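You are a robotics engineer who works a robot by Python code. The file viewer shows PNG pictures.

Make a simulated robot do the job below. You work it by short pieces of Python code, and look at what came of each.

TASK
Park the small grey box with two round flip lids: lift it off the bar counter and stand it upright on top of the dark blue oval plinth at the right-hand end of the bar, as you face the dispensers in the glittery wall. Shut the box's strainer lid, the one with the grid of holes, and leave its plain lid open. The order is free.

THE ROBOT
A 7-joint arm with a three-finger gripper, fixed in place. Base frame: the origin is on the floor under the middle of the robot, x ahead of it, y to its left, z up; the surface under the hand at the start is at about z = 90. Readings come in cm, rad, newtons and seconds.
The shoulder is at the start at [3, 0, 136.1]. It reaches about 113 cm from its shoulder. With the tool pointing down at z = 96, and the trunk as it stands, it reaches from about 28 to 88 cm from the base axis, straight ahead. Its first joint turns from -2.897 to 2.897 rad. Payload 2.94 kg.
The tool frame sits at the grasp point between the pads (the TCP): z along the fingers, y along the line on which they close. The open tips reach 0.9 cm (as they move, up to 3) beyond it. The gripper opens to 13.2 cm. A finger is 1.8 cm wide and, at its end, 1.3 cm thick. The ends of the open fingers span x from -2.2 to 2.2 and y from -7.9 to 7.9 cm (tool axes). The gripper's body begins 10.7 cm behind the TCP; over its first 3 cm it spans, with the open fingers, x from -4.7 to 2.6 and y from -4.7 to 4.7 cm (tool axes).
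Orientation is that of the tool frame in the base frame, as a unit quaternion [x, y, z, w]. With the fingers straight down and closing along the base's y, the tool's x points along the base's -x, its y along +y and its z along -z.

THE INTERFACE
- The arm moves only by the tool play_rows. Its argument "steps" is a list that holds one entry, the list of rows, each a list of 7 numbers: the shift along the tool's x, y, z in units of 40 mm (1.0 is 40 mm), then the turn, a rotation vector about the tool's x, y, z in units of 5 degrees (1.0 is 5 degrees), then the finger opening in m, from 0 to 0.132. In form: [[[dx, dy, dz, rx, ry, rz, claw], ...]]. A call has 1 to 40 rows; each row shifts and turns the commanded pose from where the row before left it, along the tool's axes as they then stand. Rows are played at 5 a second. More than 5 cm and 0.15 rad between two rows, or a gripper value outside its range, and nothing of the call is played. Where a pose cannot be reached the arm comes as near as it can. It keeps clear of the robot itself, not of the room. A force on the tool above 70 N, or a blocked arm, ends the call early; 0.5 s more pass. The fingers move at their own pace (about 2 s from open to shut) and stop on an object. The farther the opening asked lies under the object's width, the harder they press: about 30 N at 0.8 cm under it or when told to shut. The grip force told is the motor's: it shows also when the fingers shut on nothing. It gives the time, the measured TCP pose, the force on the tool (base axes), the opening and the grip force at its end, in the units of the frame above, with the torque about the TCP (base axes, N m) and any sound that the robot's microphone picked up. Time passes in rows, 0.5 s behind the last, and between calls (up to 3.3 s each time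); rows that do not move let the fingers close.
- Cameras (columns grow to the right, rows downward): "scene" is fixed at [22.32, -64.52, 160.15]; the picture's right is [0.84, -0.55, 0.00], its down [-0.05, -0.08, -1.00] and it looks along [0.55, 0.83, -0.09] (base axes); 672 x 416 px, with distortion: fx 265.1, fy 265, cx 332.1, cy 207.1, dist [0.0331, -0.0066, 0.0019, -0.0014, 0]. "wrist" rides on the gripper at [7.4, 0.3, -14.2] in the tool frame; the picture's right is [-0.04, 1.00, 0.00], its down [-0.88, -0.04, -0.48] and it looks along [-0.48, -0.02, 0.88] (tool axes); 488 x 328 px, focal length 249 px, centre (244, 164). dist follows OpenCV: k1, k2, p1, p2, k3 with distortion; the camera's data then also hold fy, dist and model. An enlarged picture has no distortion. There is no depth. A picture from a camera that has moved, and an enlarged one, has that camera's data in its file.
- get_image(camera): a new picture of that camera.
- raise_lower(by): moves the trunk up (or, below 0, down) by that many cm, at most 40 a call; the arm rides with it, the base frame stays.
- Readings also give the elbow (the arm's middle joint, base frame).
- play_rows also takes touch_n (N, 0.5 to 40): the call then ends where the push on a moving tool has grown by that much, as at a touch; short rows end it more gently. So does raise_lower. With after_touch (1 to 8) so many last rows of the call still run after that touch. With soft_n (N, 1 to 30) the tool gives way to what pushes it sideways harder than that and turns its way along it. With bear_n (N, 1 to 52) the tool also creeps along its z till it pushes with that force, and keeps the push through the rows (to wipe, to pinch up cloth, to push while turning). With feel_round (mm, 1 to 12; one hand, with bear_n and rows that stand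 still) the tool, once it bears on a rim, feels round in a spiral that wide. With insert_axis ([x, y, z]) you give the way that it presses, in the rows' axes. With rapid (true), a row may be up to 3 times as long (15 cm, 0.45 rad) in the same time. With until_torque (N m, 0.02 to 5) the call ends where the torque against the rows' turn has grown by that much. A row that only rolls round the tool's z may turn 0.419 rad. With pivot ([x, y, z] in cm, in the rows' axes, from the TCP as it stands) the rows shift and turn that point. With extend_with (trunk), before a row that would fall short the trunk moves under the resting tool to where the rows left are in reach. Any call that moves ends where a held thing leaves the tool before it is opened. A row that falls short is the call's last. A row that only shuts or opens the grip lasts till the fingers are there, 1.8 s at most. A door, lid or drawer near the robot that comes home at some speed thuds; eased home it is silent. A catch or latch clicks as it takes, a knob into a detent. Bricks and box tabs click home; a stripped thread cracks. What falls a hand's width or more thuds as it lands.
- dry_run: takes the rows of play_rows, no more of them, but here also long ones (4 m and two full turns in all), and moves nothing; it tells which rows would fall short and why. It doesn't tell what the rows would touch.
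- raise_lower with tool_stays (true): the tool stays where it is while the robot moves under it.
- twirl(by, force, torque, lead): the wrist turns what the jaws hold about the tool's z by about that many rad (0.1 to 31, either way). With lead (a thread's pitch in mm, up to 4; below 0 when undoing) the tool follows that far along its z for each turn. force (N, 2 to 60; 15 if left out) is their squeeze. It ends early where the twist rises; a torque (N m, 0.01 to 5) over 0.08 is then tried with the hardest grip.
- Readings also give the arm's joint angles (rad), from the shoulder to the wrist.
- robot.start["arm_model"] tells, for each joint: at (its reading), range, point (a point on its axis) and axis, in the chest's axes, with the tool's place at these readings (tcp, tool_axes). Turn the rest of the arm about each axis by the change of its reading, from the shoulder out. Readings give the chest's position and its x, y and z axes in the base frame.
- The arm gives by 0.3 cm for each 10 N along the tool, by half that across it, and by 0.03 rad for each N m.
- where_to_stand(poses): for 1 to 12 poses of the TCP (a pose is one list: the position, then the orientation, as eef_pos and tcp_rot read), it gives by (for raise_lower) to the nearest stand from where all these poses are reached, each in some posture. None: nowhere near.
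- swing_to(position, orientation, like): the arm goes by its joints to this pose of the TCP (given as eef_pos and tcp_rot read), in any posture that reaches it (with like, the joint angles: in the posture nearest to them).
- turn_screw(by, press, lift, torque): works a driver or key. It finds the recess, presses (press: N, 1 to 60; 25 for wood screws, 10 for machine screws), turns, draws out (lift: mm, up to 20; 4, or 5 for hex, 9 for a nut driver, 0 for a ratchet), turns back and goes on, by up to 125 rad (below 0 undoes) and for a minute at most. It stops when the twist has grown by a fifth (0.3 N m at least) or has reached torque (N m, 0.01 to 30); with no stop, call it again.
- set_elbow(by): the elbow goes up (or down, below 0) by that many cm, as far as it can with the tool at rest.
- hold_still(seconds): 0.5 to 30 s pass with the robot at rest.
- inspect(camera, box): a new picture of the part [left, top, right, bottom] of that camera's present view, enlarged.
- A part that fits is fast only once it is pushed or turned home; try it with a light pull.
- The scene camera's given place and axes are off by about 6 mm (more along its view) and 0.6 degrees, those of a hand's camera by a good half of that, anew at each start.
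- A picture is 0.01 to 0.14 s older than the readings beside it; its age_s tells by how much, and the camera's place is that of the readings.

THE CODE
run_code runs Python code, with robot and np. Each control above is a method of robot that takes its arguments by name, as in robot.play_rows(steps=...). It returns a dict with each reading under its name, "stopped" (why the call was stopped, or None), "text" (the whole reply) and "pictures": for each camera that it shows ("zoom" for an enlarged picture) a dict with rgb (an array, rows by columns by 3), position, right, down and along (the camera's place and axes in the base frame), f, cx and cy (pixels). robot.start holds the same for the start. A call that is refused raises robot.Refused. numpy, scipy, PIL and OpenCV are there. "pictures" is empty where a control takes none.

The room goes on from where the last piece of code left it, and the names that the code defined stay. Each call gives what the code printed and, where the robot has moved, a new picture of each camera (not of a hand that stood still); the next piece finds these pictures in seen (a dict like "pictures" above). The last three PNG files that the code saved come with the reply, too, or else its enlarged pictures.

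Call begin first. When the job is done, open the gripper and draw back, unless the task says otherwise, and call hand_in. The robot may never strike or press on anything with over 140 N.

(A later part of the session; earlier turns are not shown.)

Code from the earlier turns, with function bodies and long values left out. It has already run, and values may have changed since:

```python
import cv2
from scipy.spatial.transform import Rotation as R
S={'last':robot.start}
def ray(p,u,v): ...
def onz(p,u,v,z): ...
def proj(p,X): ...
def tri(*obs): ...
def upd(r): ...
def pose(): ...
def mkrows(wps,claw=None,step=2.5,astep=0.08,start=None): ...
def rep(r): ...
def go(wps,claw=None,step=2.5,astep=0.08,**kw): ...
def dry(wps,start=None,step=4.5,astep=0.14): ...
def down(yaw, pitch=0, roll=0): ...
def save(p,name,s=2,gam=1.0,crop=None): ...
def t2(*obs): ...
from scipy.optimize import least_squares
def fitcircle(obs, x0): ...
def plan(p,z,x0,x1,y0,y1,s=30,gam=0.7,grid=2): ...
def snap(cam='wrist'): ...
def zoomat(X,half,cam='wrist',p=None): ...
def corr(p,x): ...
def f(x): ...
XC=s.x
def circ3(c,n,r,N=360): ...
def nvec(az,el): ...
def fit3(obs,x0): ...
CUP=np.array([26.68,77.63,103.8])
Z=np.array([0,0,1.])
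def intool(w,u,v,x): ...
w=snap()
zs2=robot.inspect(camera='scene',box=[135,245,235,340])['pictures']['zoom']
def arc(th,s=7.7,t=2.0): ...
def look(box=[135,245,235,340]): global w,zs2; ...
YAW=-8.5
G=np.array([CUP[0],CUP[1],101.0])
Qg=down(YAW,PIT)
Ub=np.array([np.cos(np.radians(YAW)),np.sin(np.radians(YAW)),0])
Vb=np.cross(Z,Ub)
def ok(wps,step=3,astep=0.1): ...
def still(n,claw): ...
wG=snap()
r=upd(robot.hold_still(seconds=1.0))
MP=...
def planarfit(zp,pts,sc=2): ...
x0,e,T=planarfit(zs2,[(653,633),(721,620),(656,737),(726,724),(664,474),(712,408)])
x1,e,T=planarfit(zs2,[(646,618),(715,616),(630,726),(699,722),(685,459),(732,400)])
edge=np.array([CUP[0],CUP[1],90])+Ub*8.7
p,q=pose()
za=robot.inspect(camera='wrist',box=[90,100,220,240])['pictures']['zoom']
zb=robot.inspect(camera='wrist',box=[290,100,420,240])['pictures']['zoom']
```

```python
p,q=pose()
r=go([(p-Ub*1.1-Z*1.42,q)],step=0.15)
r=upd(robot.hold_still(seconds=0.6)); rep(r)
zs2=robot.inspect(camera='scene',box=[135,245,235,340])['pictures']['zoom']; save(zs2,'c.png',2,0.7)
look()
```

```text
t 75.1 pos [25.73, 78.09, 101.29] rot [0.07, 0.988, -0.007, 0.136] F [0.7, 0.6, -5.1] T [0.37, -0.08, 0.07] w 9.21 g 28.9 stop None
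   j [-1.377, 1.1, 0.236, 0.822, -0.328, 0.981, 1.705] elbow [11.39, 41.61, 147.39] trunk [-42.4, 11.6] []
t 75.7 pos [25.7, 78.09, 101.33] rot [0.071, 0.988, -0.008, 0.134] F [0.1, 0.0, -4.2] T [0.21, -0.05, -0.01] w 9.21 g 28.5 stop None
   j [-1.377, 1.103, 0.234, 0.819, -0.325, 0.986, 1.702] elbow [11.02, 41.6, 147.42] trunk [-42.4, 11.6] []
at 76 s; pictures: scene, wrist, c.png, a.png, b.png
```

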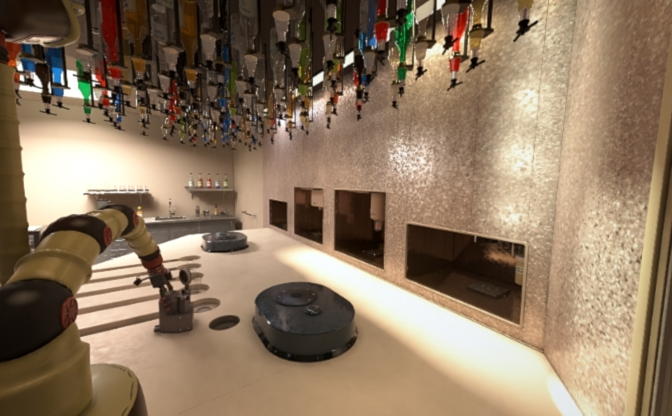

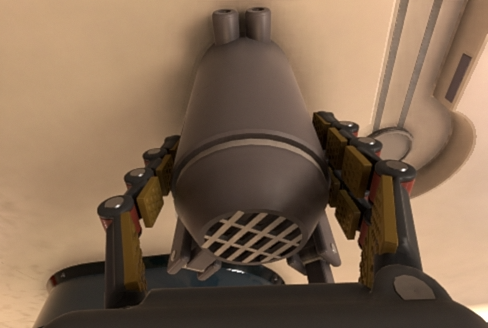

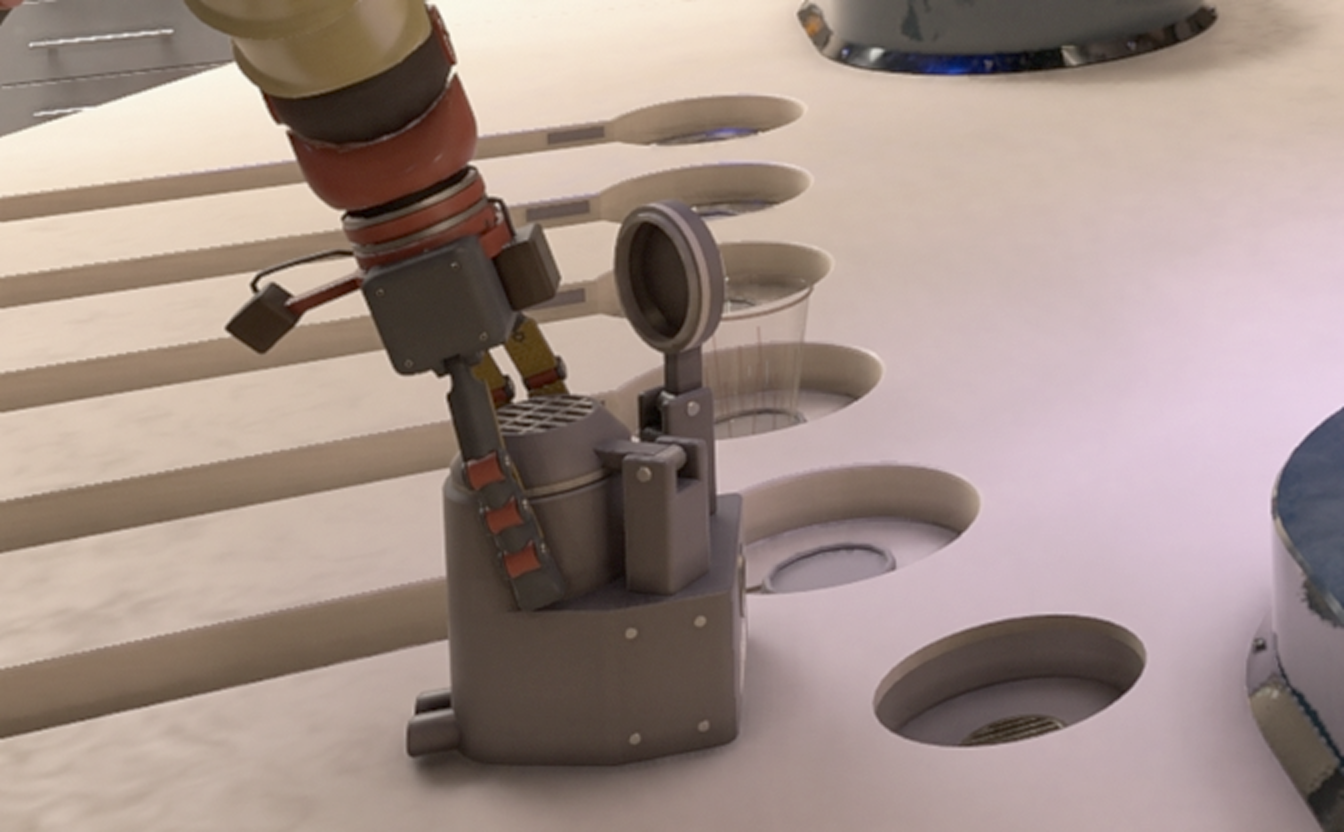

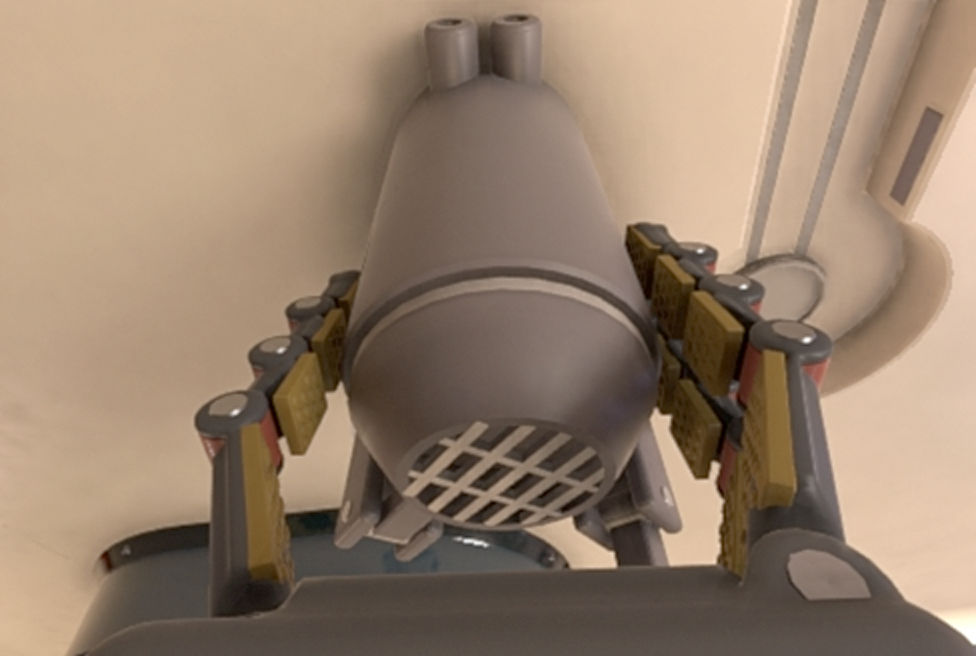

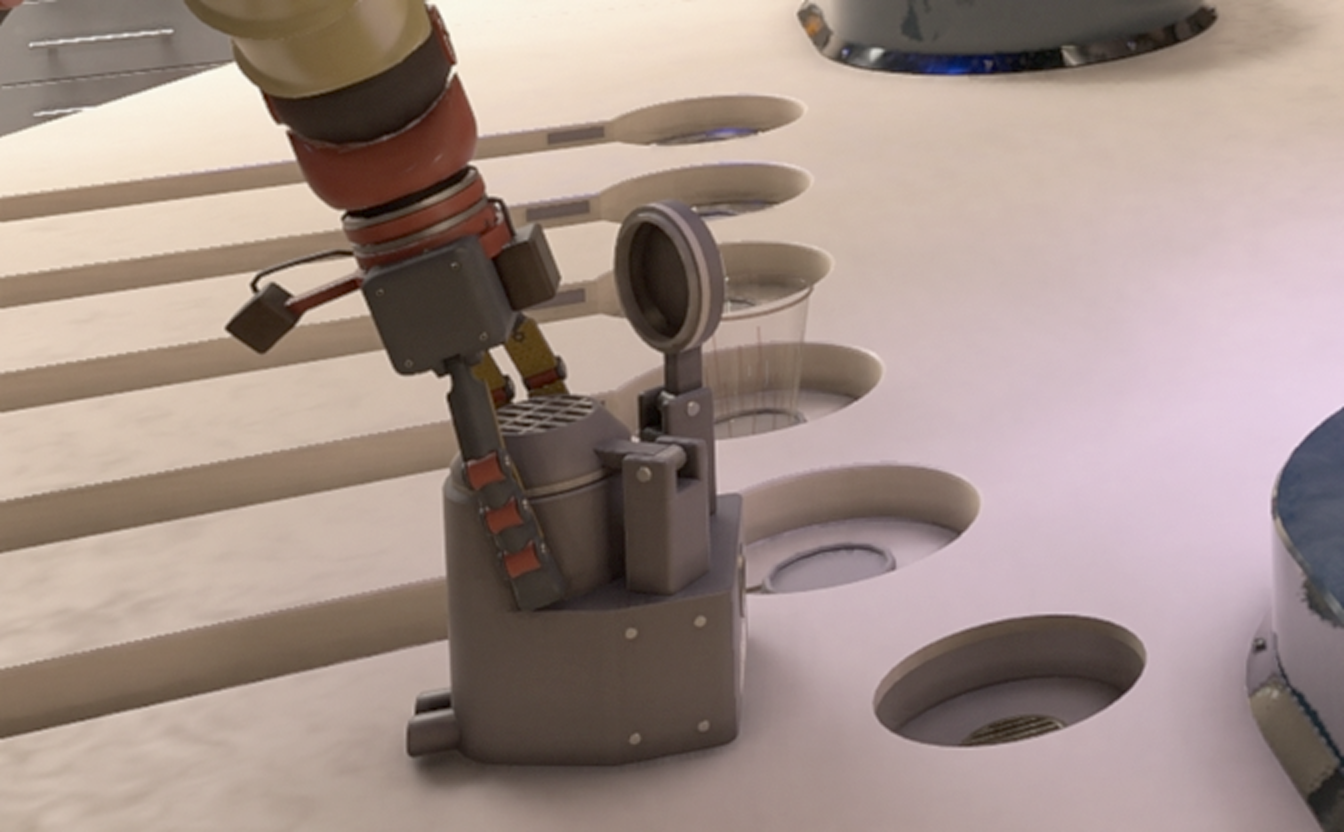

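```python
p,q=pose()
r=upd(robot.play_rows(steps=[[[0,0,0.1/4,0,0,0,0.076]]+still(2,0.088)+still(2,0.095)+still(4,0.11)])); rep(r); S['claw']=0.11
CUP2=CUP+np.array([-1.05,0.25,0]); 
Q2=down(YAW,8); G2=np.array([CUP2[0],CUP2[1]+0.1,102.3])-Ub*0.15
r=go([(G2,Q2)],step=0.3,astep=0.025,touch_n=4)
r=go([(G2,Q2)],step=0.3,astep=0.025)
look()
```

```text
t 78.1 pos [25.55, 77.98, 101.19] rot [0.073, 0.988, -0.008, 0.133] F [-0.4, 0.1, -0.6] T [-0.01, -0.01, -0.03] w 10.97 g 0.1 stop None
   j [-1.377, 1.108, 0.232, 0.813, -0.323, 0.988, 1.703] elbow [11.22, 41.9, 147.19] trunk [-42.4, 11.6] []
t 79.8 pos [25.7, 77.99, 102.32] rot [0.076, 0.995, -0.005, 0.071] F [-0.4, 0.4, 0.2] T [-0.03, 0.02, 0.02] w 10.97 g 0.1 stop None
   j [-1.335, 1.094, 0.218, 0.817, -0.171, 0.998, 1.58] elbow [13.03, 41.47, 147.83] trunk [-42.4, 11.6] []
t 80.3 pos [25.56, 78.04, 102.39] rot [0.072, 0.995, -0.006, 0.072] F [0.1, 0.5, 0.3] T [0.0, -0.02, 0.02] w 10.97 g 0.0 stop None
   j [-1.337, 1.094, 0.218, 0.817, -0.169, 0.998, 1.573] elbow [13.1, 41.31, 148.16] trunk [-42.4, 11.6] []
at 80 s; pictures: scene, wrist, a.png, b.png
```

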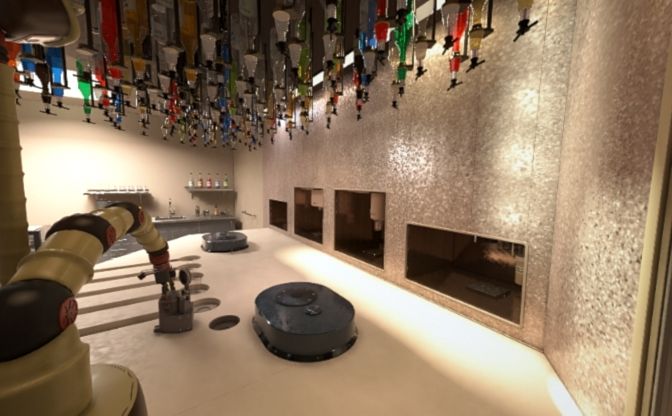

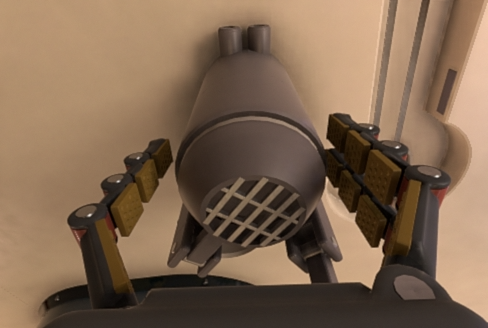

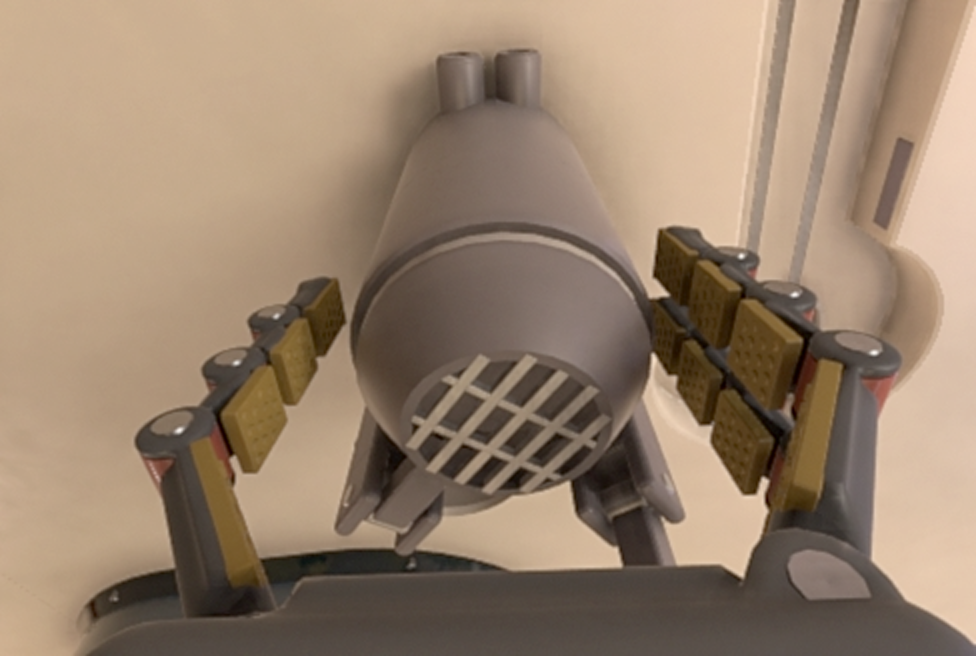

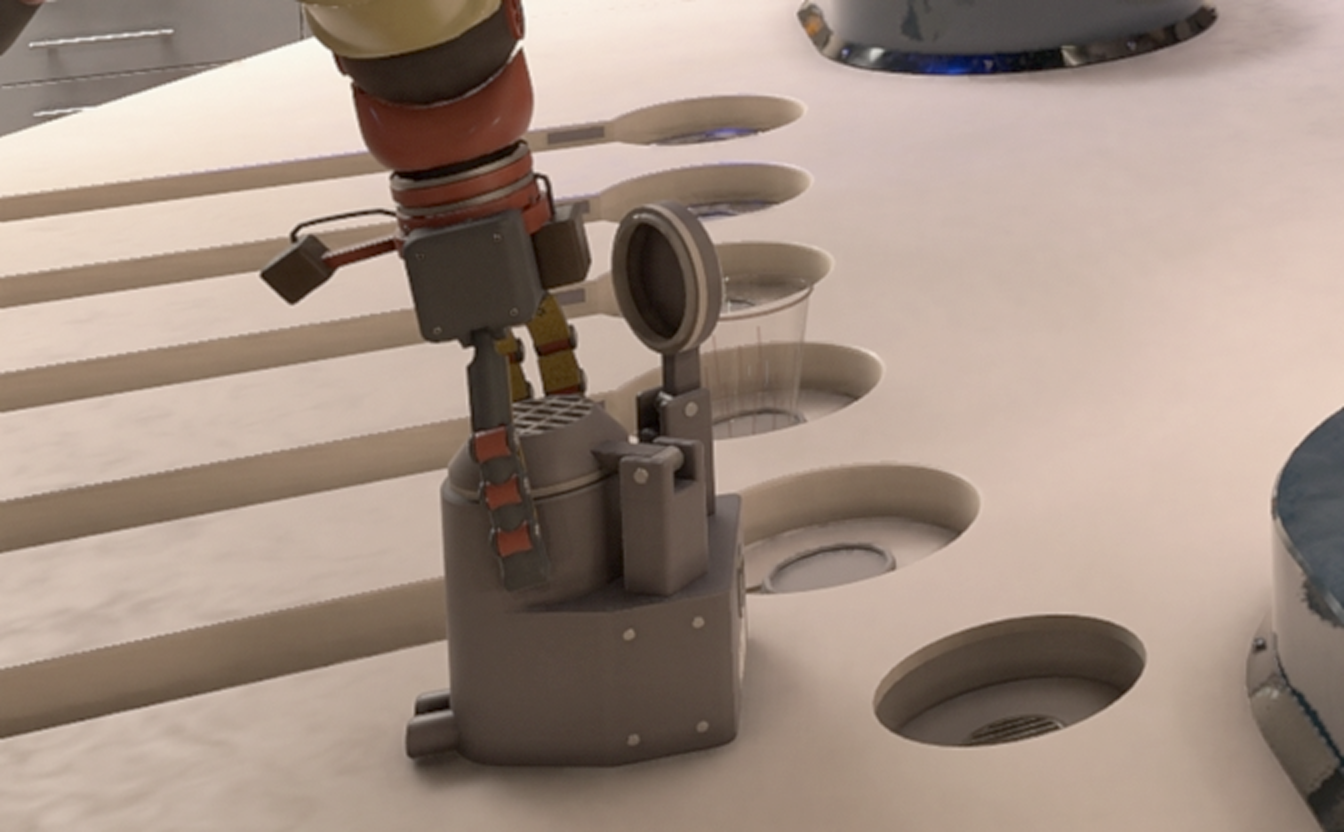

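```python
r=upd(robot.play_rows(steps=[still(1,0.1)+still(2,0.094)+still(2,0.088)+still(2,0.082)+still(5,0.07)])); rep(r); S['claw']=0.07
wG=snap()
p,q=pose(); Pg,Qgr=p.copy(),q
r=go([(p+Z*1.0,q)],step=0.25)
r=upd(robot.hold_still(seconds=1.0)); rep(r)
look()
```

```text
t 84.1 pos [25.53, 78.02, 102.41] rot [0.072, 0.995, -0.009, 0.068] F [-1.0, 0.7, 0.0] T [-0.24, 0.26, -0.01] w 9.11 g 29.1 stop None
   j [-1.335, 1.101, 0.213, 0.808, -0.162, 1.012, 1.566] elbow [12.73, 41.55, 147.66] trunk [-42.4, 11.6] []
t 85.7 pos [25.45, 77.9, 103.49] rot [0.072, 0.995, -0.007, 0.07] F [0.1, 1.1, -8.5] T [0.0, 0.38, -0.01] w 9.12 g 28.8 stop None
   j [-1.339, 1.07, 0.222, 0.834, -0.166, 1.004, 1.573] elbow [12.63, 41.01, 149.08] trunk [-42.4, 11.6] []
t 86.7 pos [25.46, 77.94, 103.46] rot [0.072, 0.995, -0.007, 0.07] F [0.3, -0.7, -9.1] T [0.04, 0.37, 0.02] w 9.12 g 28.6 stop None
   j [-1.339, 1.07, 0.222, 0.834, -0.166, 1.005, 1.571] elbow [12.89, 41.1, 148.87] trunk [-42.4, 11.6] []
at 87 s; pictures: scene, wrist, a.png, b.png
```

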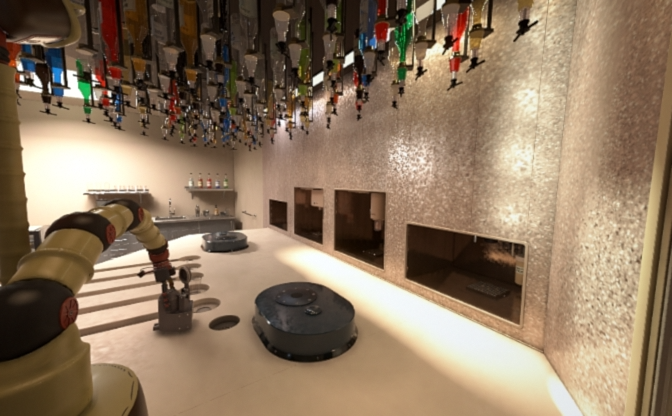

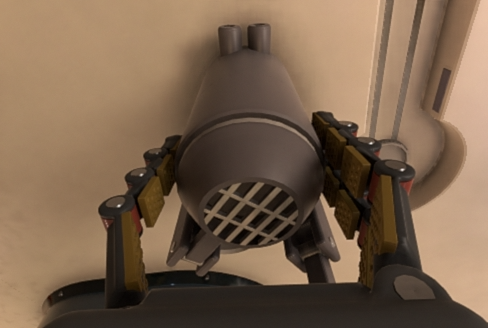

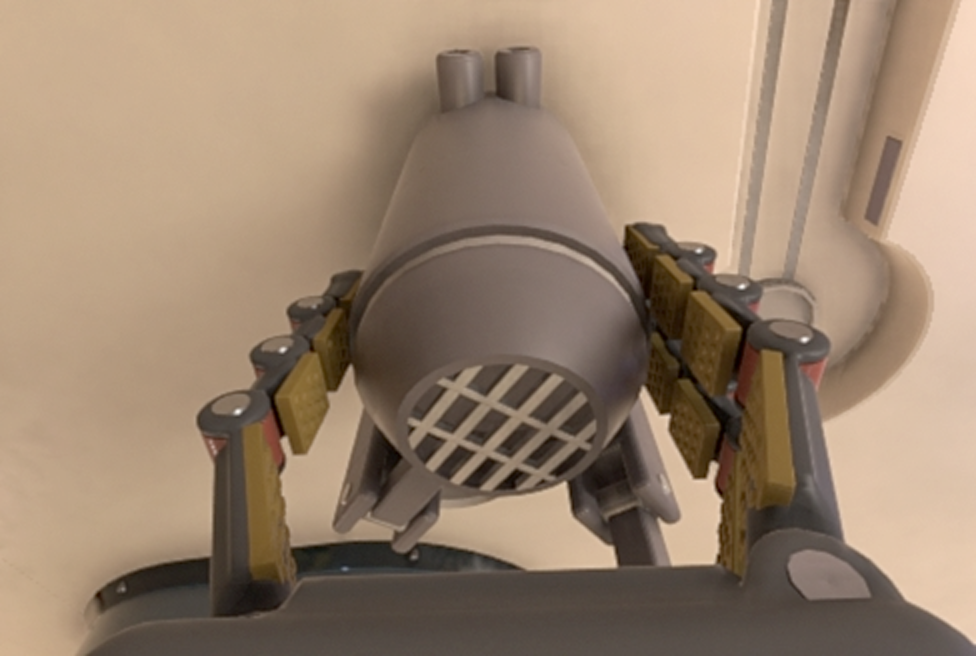

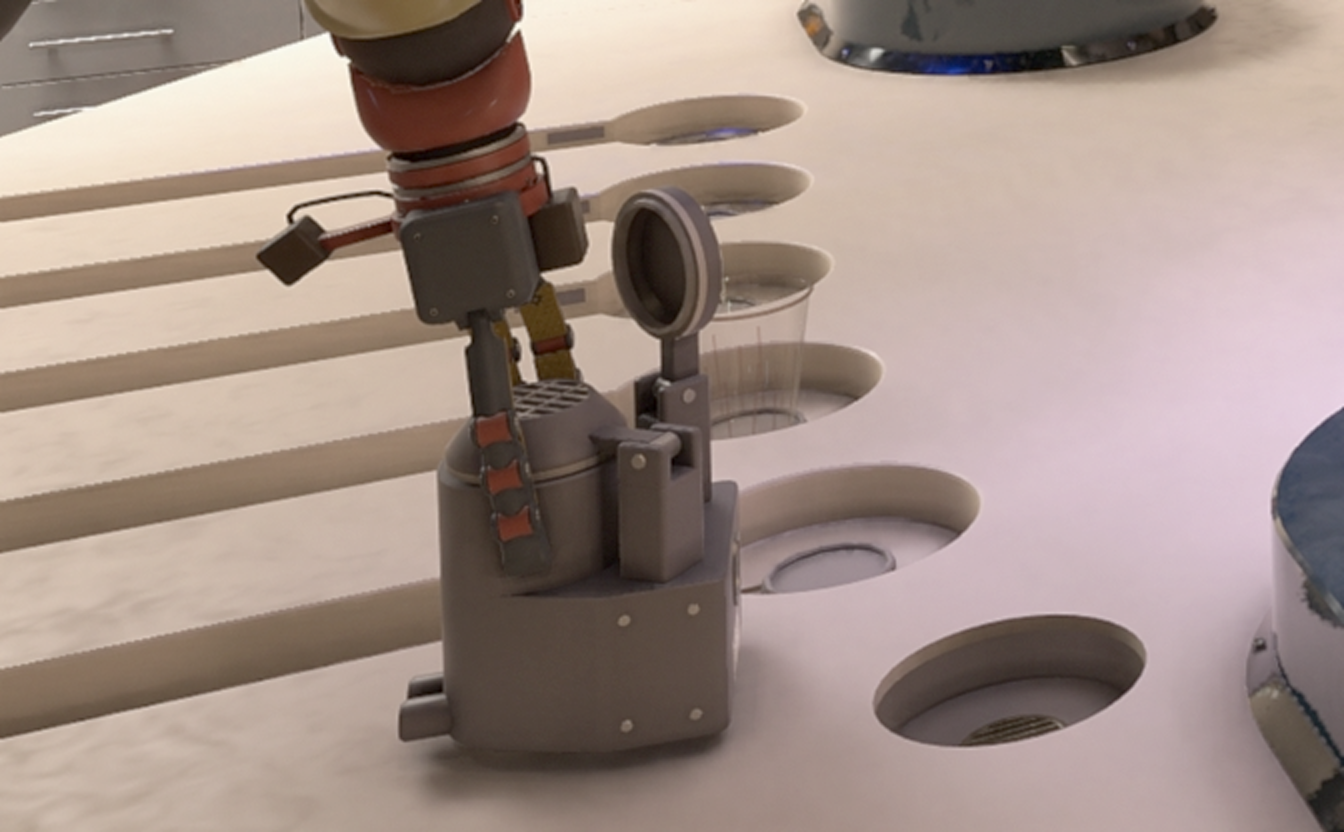

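```python
def slip(a,b):
    out=[]
    for (x0,y0,x1,y1) in [(215,20,275,55),(205,180,300,240)]:
        A=cv2.cvtColor(a['rgb'],cv2.COLOR_RGB2GRAY).astype(np.float32); B=cv2.cvtColor(b['rgb'],cv2.COLOR_RGB2GRAY).astype(np.float32)
        A=cv2.resize(A,None,fx=4,fy=4,interpolation=cv2.INTER_CUBIC);B=cv2.resize(B,None,fx=4,fy=4,interpolation=cv2.INTER_CUBIC)
        t=A[y0*4:y1*4,x0*4:x1*4]; m=15
        res=cv2.matchTemplate(B[(y0-m)*4:(y1+m)*4,(x0-m)*4:(x1+m)*4],t,cv2.TM_CCOEFF_NORMED)
        _,mx,_,loc=cv2.minMaxLoc(res); out.append((loc[0]/4-m,loc[1]/4-m,round(mx,2)))
    return out
wH=w
print(slip(wG,wH))
r=upd(robot.hold_still(seconds=4.0)); rep(r)
print(slip(wH,snap()))
p,q=pose()
r=go([(p+Z*1.0,q)],step=0.3)
print(slip(wH,snap()))
p,q=pose()
Qf=R.from_euler('z',8.5,degrees=True)*Qgr
wp=[(np.array([26,76,110.]),Qgr),(np.array([30,68,116.]),Qgr),(np.array([48,52,116.]),Qf),(np.array([66.3,38,116.]),Qf),(np.array([66.3,38,112.]),Qf)]
ok(wp)
```

```text
[(0.25, -1.75, 0.97), (0.0, 1.5, 0.96)]
t 90.7 pos [25.46, 77.93, 103.46] rot [0.072, 0.995, -0.007, 0.07] F [0.8, 0.0, -8.4] T [0.01, 0.34, -0.03] w 9.12 g 29.1 stop None
   j [-1.339, 1.07, 0.222, 0.834, -0.166, 1.005, 1.571] elbow [12.89, 41.1, 148.87] trunk [-42.4, 11.6] []
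[(0.0, -0.25, 1.0), (0.0, 0.25, 0.98)]
t 91.8 pos [25.33, 77.9, 104.57] rot [0.072, 0.995, -0.007, 0.07] F [0.6, -0.1, -8.6] T [0.04, 0.34, -0.02] w 9.12 g 29.4 stop None
   j [-1.337, 1.056, 0.218, 0.84, -0.164, 1.014, 1.569] elbow [12.81, 40.76, 149.83] trunk [-42.4, 11.6] []
[(0.25, -0.25, 0.98), (0.0, 0.25, 0.99)]
every row is in reach
at 92 s; pictures: scene, wrist
```

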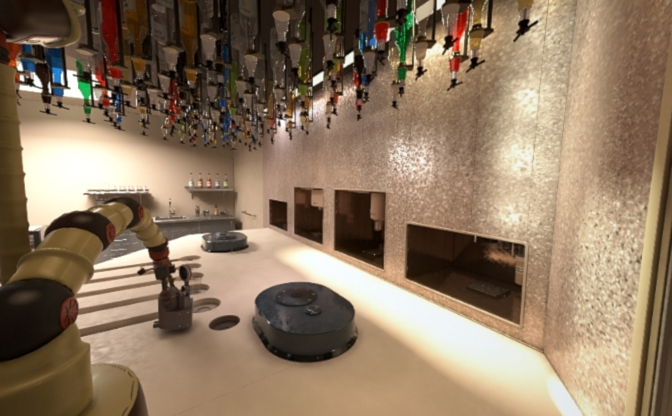

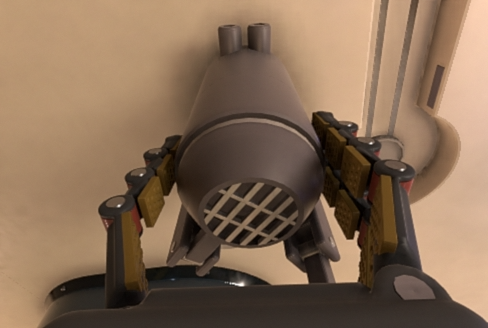

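```python
def smooth(P,Q,n):
    p,q=pose(); P=np.array(P,float); rv=(q.inv()*Q).as_rotvec()
    s=[(1-np.cos(np.pi*(i+1)/n))/2 for i in range(n)]
    return [(p+(P-p)*a,q*R.from_rotvec(rv*a)) for a in s]
r=go(smooth([31,60,105.8],Qgr,20),step=4,astep=0.14)
print(slip(wH,snap()))
if not r['stopped'] and r['contact_force'][2]<-6:
    r=go(smooth([45,40,106],Qf,24),step=4,astep=0.14)
print(slip(wH,snap()))
look([170,250,370,400])
```

```text
t 96.1 pos [31.08, 60.11, 105.73] rot [0.071, 0.995, -0.008, 0.066] F [-0.9, 0.2, -8.1] T [0.01, 0.3, -0.02] w 9.12 g 28.8 stop None
   j [-1.187, 0.611, 0.464, 1.354, -0.208, 0.693, 1.489] elbow [15.87, 31.88, 161.5] trunk [-42.4, 11.6] []
[(0.25, -1.25, 0.94), (0.0, 1.0, 0.97)]
t 101.3 pos [44.93, 39.88, 105.87] rot [0.001, 0.998, -0.003, 0.068] F [0.0, 0.3, -8.8] T [-0.02, 0.38, 0.0] w 9.12 g 29.2 stop None
   j [-0.808, 0.4, 0.564, 1.628, -0.232, 0.464, 1.014] elbow [23.45, 21.61, 166.17] trunk [-42.4, 11.6] []
[(0.5, -2.0, 0.92), (0.0, 1.75, 0.95)]
at 101 s; pictures: scene, wrist, a.png, b.png
```

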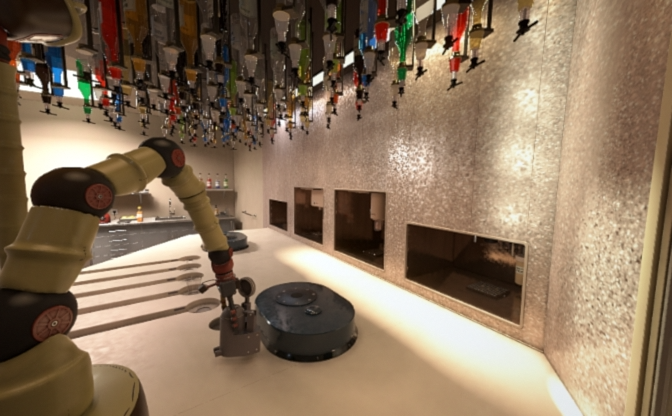

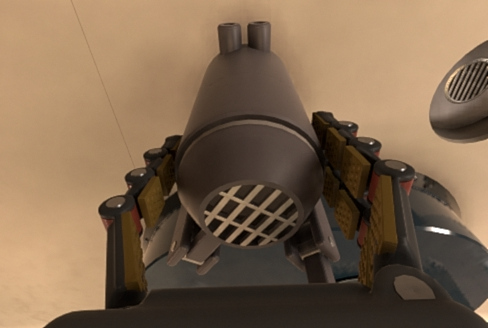

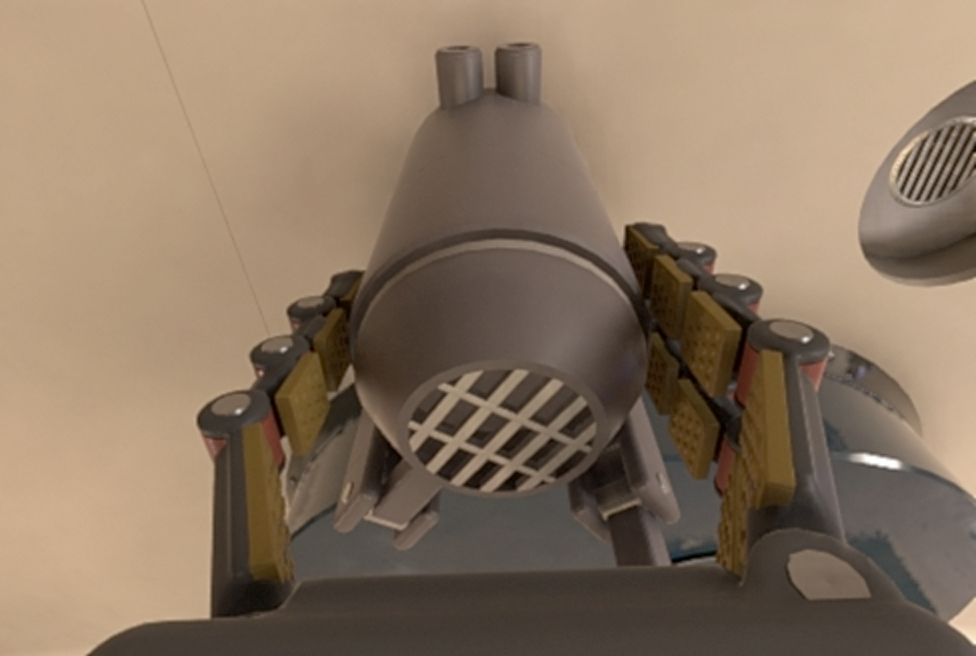

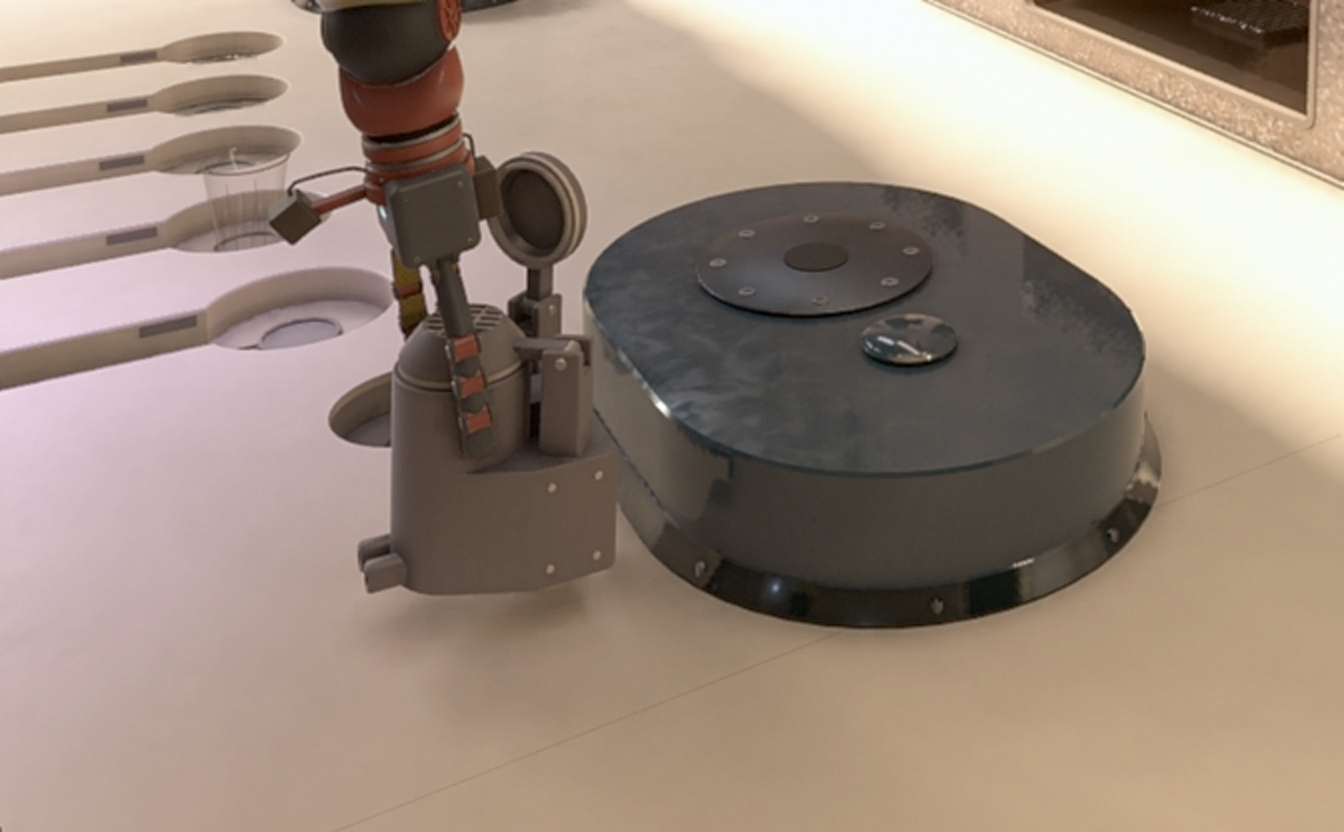

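```python
ang=np.radians(np.arange(115,246,10)); poly=[(4.55*np.cos(a),4.55*np.sin(a)) for a in ang]+[(3.7,-6.65),(8.9,-6.65),(8.9,6.65),(3.7,6.65)]
poly=np.array(poly); fp=np.vstack([np.linspace(poly[i],poly[(i+1)%len(poly)],12) for i in range(len(poly))])
def clear(x,y,h):
    c,s=np.cos(np.radians(h)),np.sin(np.radians(h)); P=fp@np.array([[c,s],[-s,c]])+[x,y]
    e=19.9-np.hypot(P[:,0]-80,P[:,1]-np.clip(P[:,1],40.6,56.5))
    return e.min(),(np.hypot(P[:,0]-80,P[:,1]-38.6)-4).min(),(np.hypot(P[:,0]-80,P[:,1]-56.5)-10.7).min()
for h in (-20,-10,0,10,20,30):
    best=max((min(clear(x,y,h)),x,y) for x in np.arange(64,70,0.2) for y in np.arange(32,44,0.25))
    print(h,np.round(best,2))
Qf2=R.from_euler('y',-1.8,degrees=True)*Qf
r=go(smooth([46,39.5,116.5],Qf2,16),step=4,astep=0.14)
print(slip(wH,snap()))
if not r['stopped'] and r['contact_force'][2]<-6 and abs(slip(wH,snap())[0][1])<6:
    r=go(smooth([65.8,38,115.5],Qf2,22),step=4,astep=0.14)
print(slip(wH,snap()))
look([235,245,365,370])
```

```text
-20 [ 1.3  66.   41.75]
-10 [ 1.18 66.   40.25]
0 [ 1.12 66.   38.5 ]
10 [ 1.04 66.   37.75]
20 [ 0.88 66.2  36.25]
30 [ 0.72 67.2  33.5 ]
t 104.8 pos [45.92, 39.57, 116.55] rot [-0.003, 0.996, -0.006, 0.084] F [0.4, 0.2, -8.1] T [0.0, 0.35, 0.02] w 9.12 g 29.0 stop None
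   j [-0.805, 0.255, 0.487, 1.669, -0.222, 0.625, 0.97] elbow [19.54, 17.3, 171.14] trunk [-42.4, 11.6] []
[(0.75, -2.5, 0.81), (0.0, 2.0, 0.92)]
t 109.5 pos [65.93, 37.99, 115.53] rot [-0.002, 0.996, -0.006, 0.084] F [0.2, 0.3, -9.5] T [-0.03, 0.37, 0.01] w 9.12 g 28.7 stop None
   j [-0.579, 0.597, 0.356, 1.265, -0.141, 0.785, 0.667] elbow [30.67, 18.36, 164.09] trunk [-42.4, 11.6] []
[(-5.5, 1.75, 0.52), (0.0, 2.25, 0.92)]
at 110 s; pictures: scene, wrist, a.png, b.png
```

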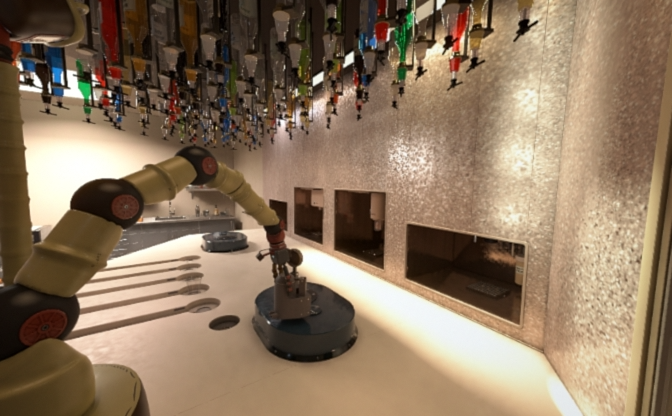

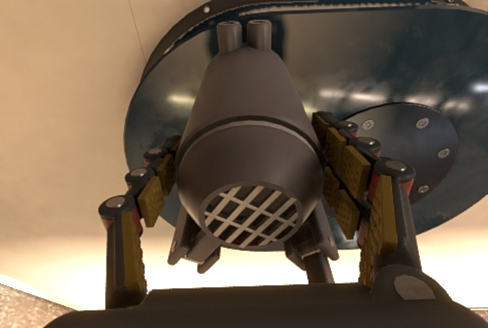

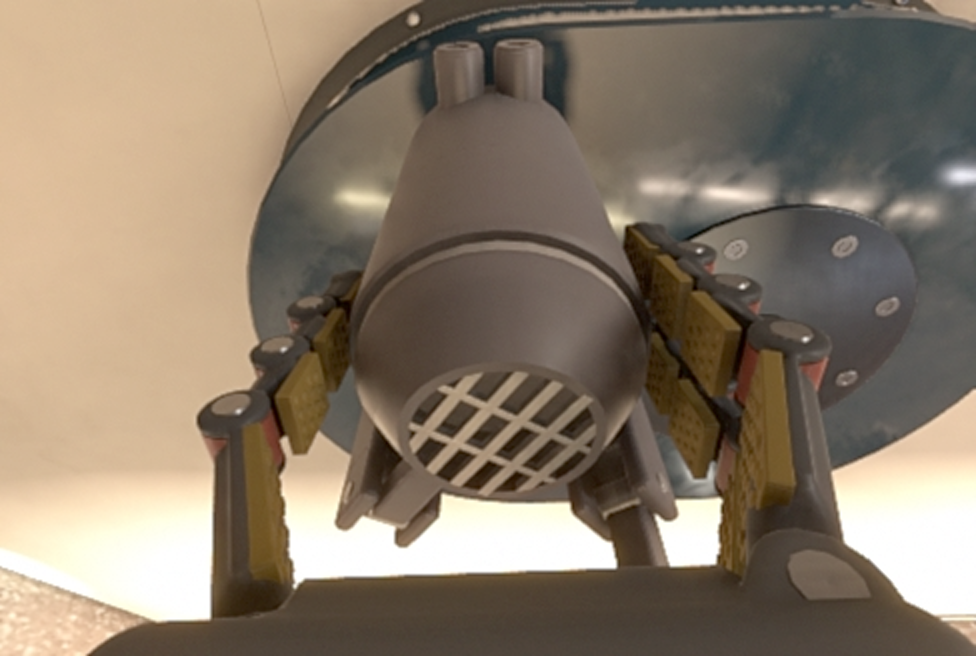

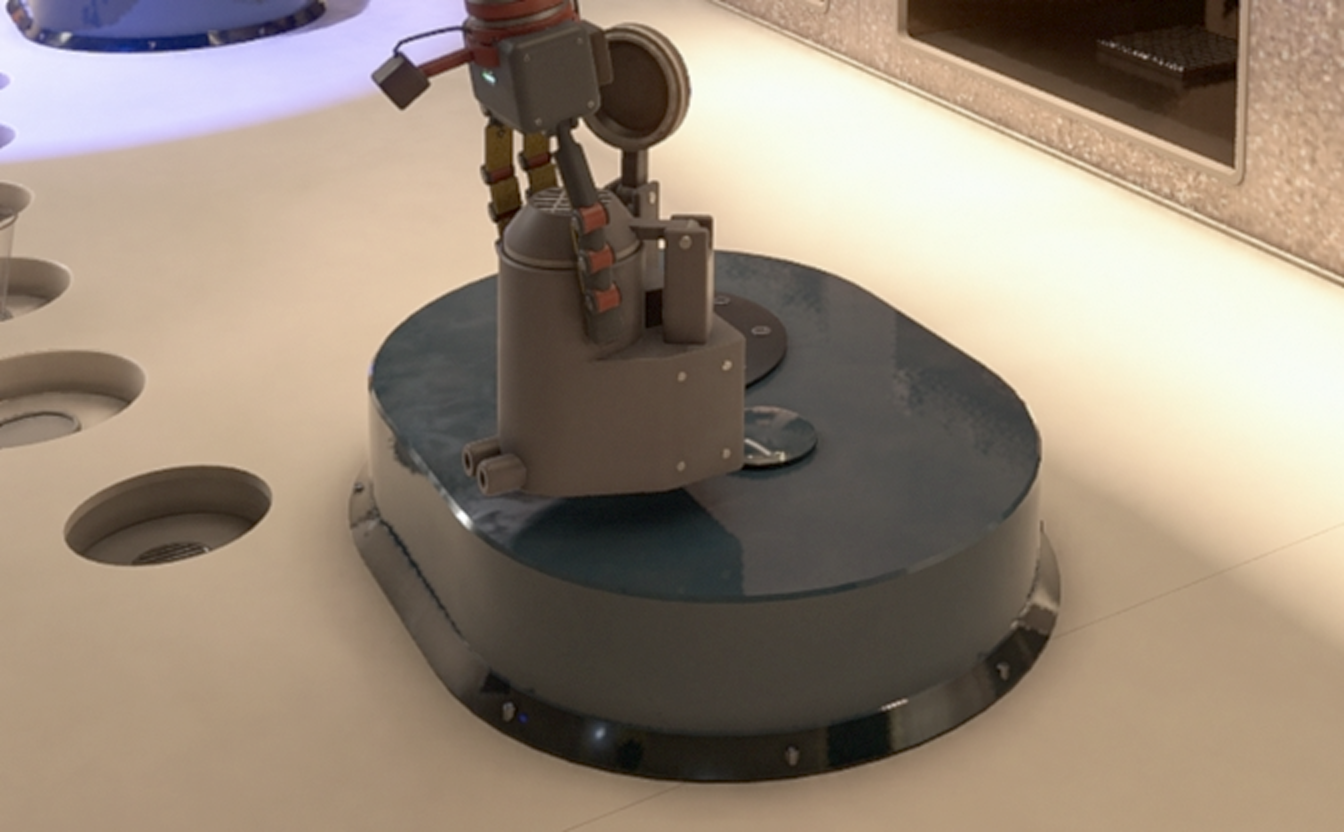

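```python
print(onz(w,600/2,24/2,100),onz(w,700/2,20/2,100))
r=go([([65.9,38.2,113.6],Qf2)],step=0.4,touch_n=5)
if not r['stopped']:
    r=go([([65.9,38.2,111.6],Qf2)],step=0.12,touch_n=7)
r=upd(robot.hold_still(seconds=0.6)); rep(r)
look([255,255,335,345])
```

```text
[ 59.588  43.552 100.   ] [ 59.591  48.374 100.   ]
t 111.0 pos [65.79, 38.2, 113.48] rot [-0.004, 0.996, -0.002, 0.086] F [-0.7, -0.2, -8.2] T [-0.03, 0.34, 0.0] w 9.12 g 29.3 stop None
   j [-0.581, 0.616, 0.37, 1.262, -0.143, 0.747, 0.672] elbow [31.05, 18.44, 163.13] trunk [-42.4, 11.6] []
t 113.8 pos [65.89, 38.28, 112.73] rot [-0.004, 0.996, -0.004, 0.09] F [0.4, 0.5, -4.8] T [-0.21, 0.1, -0.03] w 9.12 g 28.2 stop stopped in row 11: the force on the tool changed by as much as was asked; the commanded pose now lies on the row's line, as far along as the tool got
   j [-0.583, 0.623, 0.377, 1.262, -0.157, 0.731, 0.688] elbow [31.37, 18.82, 162.91] trunk [-42.4, 11.6] []
t 114.4 pos [65.92, 38.24, 112.75] rot [0.0, 0.996, -0.005, 0.09] F [1.0, 1.5, -7.4] T [-0.06, 0.22, 0.02] w 9.12 g 29.4 stop None
   j [-0.583, 0.623, 0.375, 1.26, -0.155, 0.737, 0.691] elbow [31.38, 18.59, 162.72] trunk [-42.4, 11.6] []
at 114 s; pictures: scene, wrist, a.png, b.png
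```

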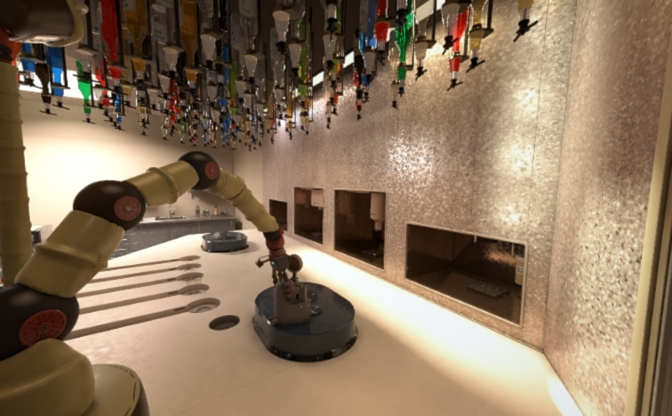

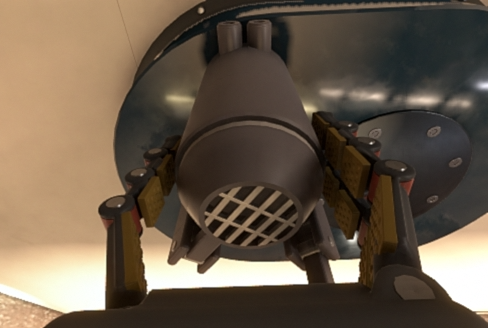

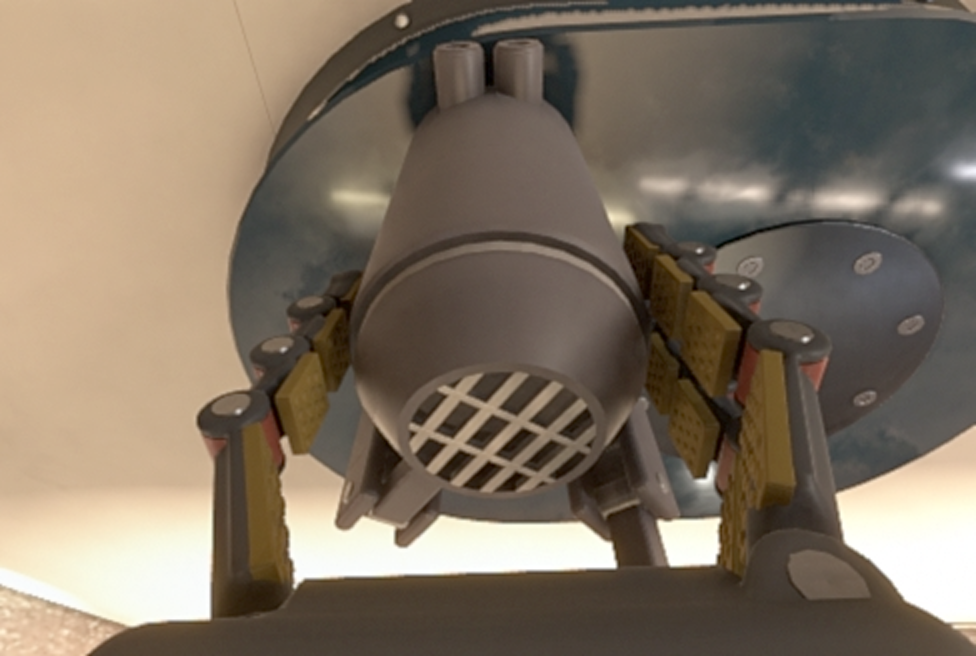

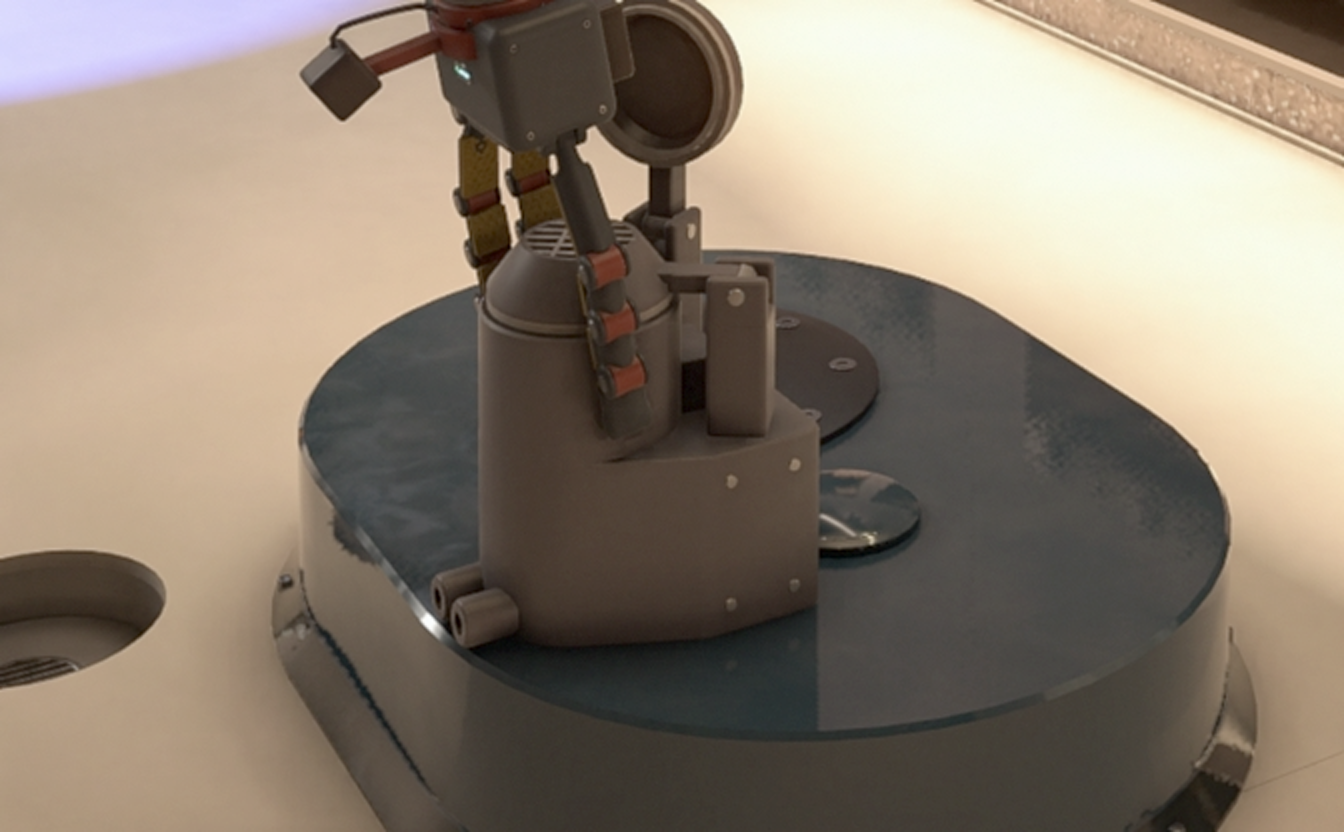

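```python
for i in range(6):
    p,q=pose(); d=q.inv().apply([0,0,-0.12])/4
    r=upd(robot.play_rows(steps=[[[*map(float,d),0,0,0,0.07]]+still(3,0.07)]))
    print(r['eef_pos'],r['contact_force'],r['torque'],r['stopped'])
    if r['contact_force'][2]>-0.5: break
look([255,255,335,345])
```

```text
[66.07, 38.09, 112.73] [1.8, 0.1, -4.3] [-0.07, 0.28, 0.05] None
[66.05, 38.09, 112.73] [-1.3, 1.2, -1.0] [0.13, -0.02, 0.08] None
[66.03, 38.07, 112.73] [1.7, -2.4, 2.2] [0.23, -0.06, -0.13] None
at 117 s; pictures: scene, wrist, a.png, b.png
```

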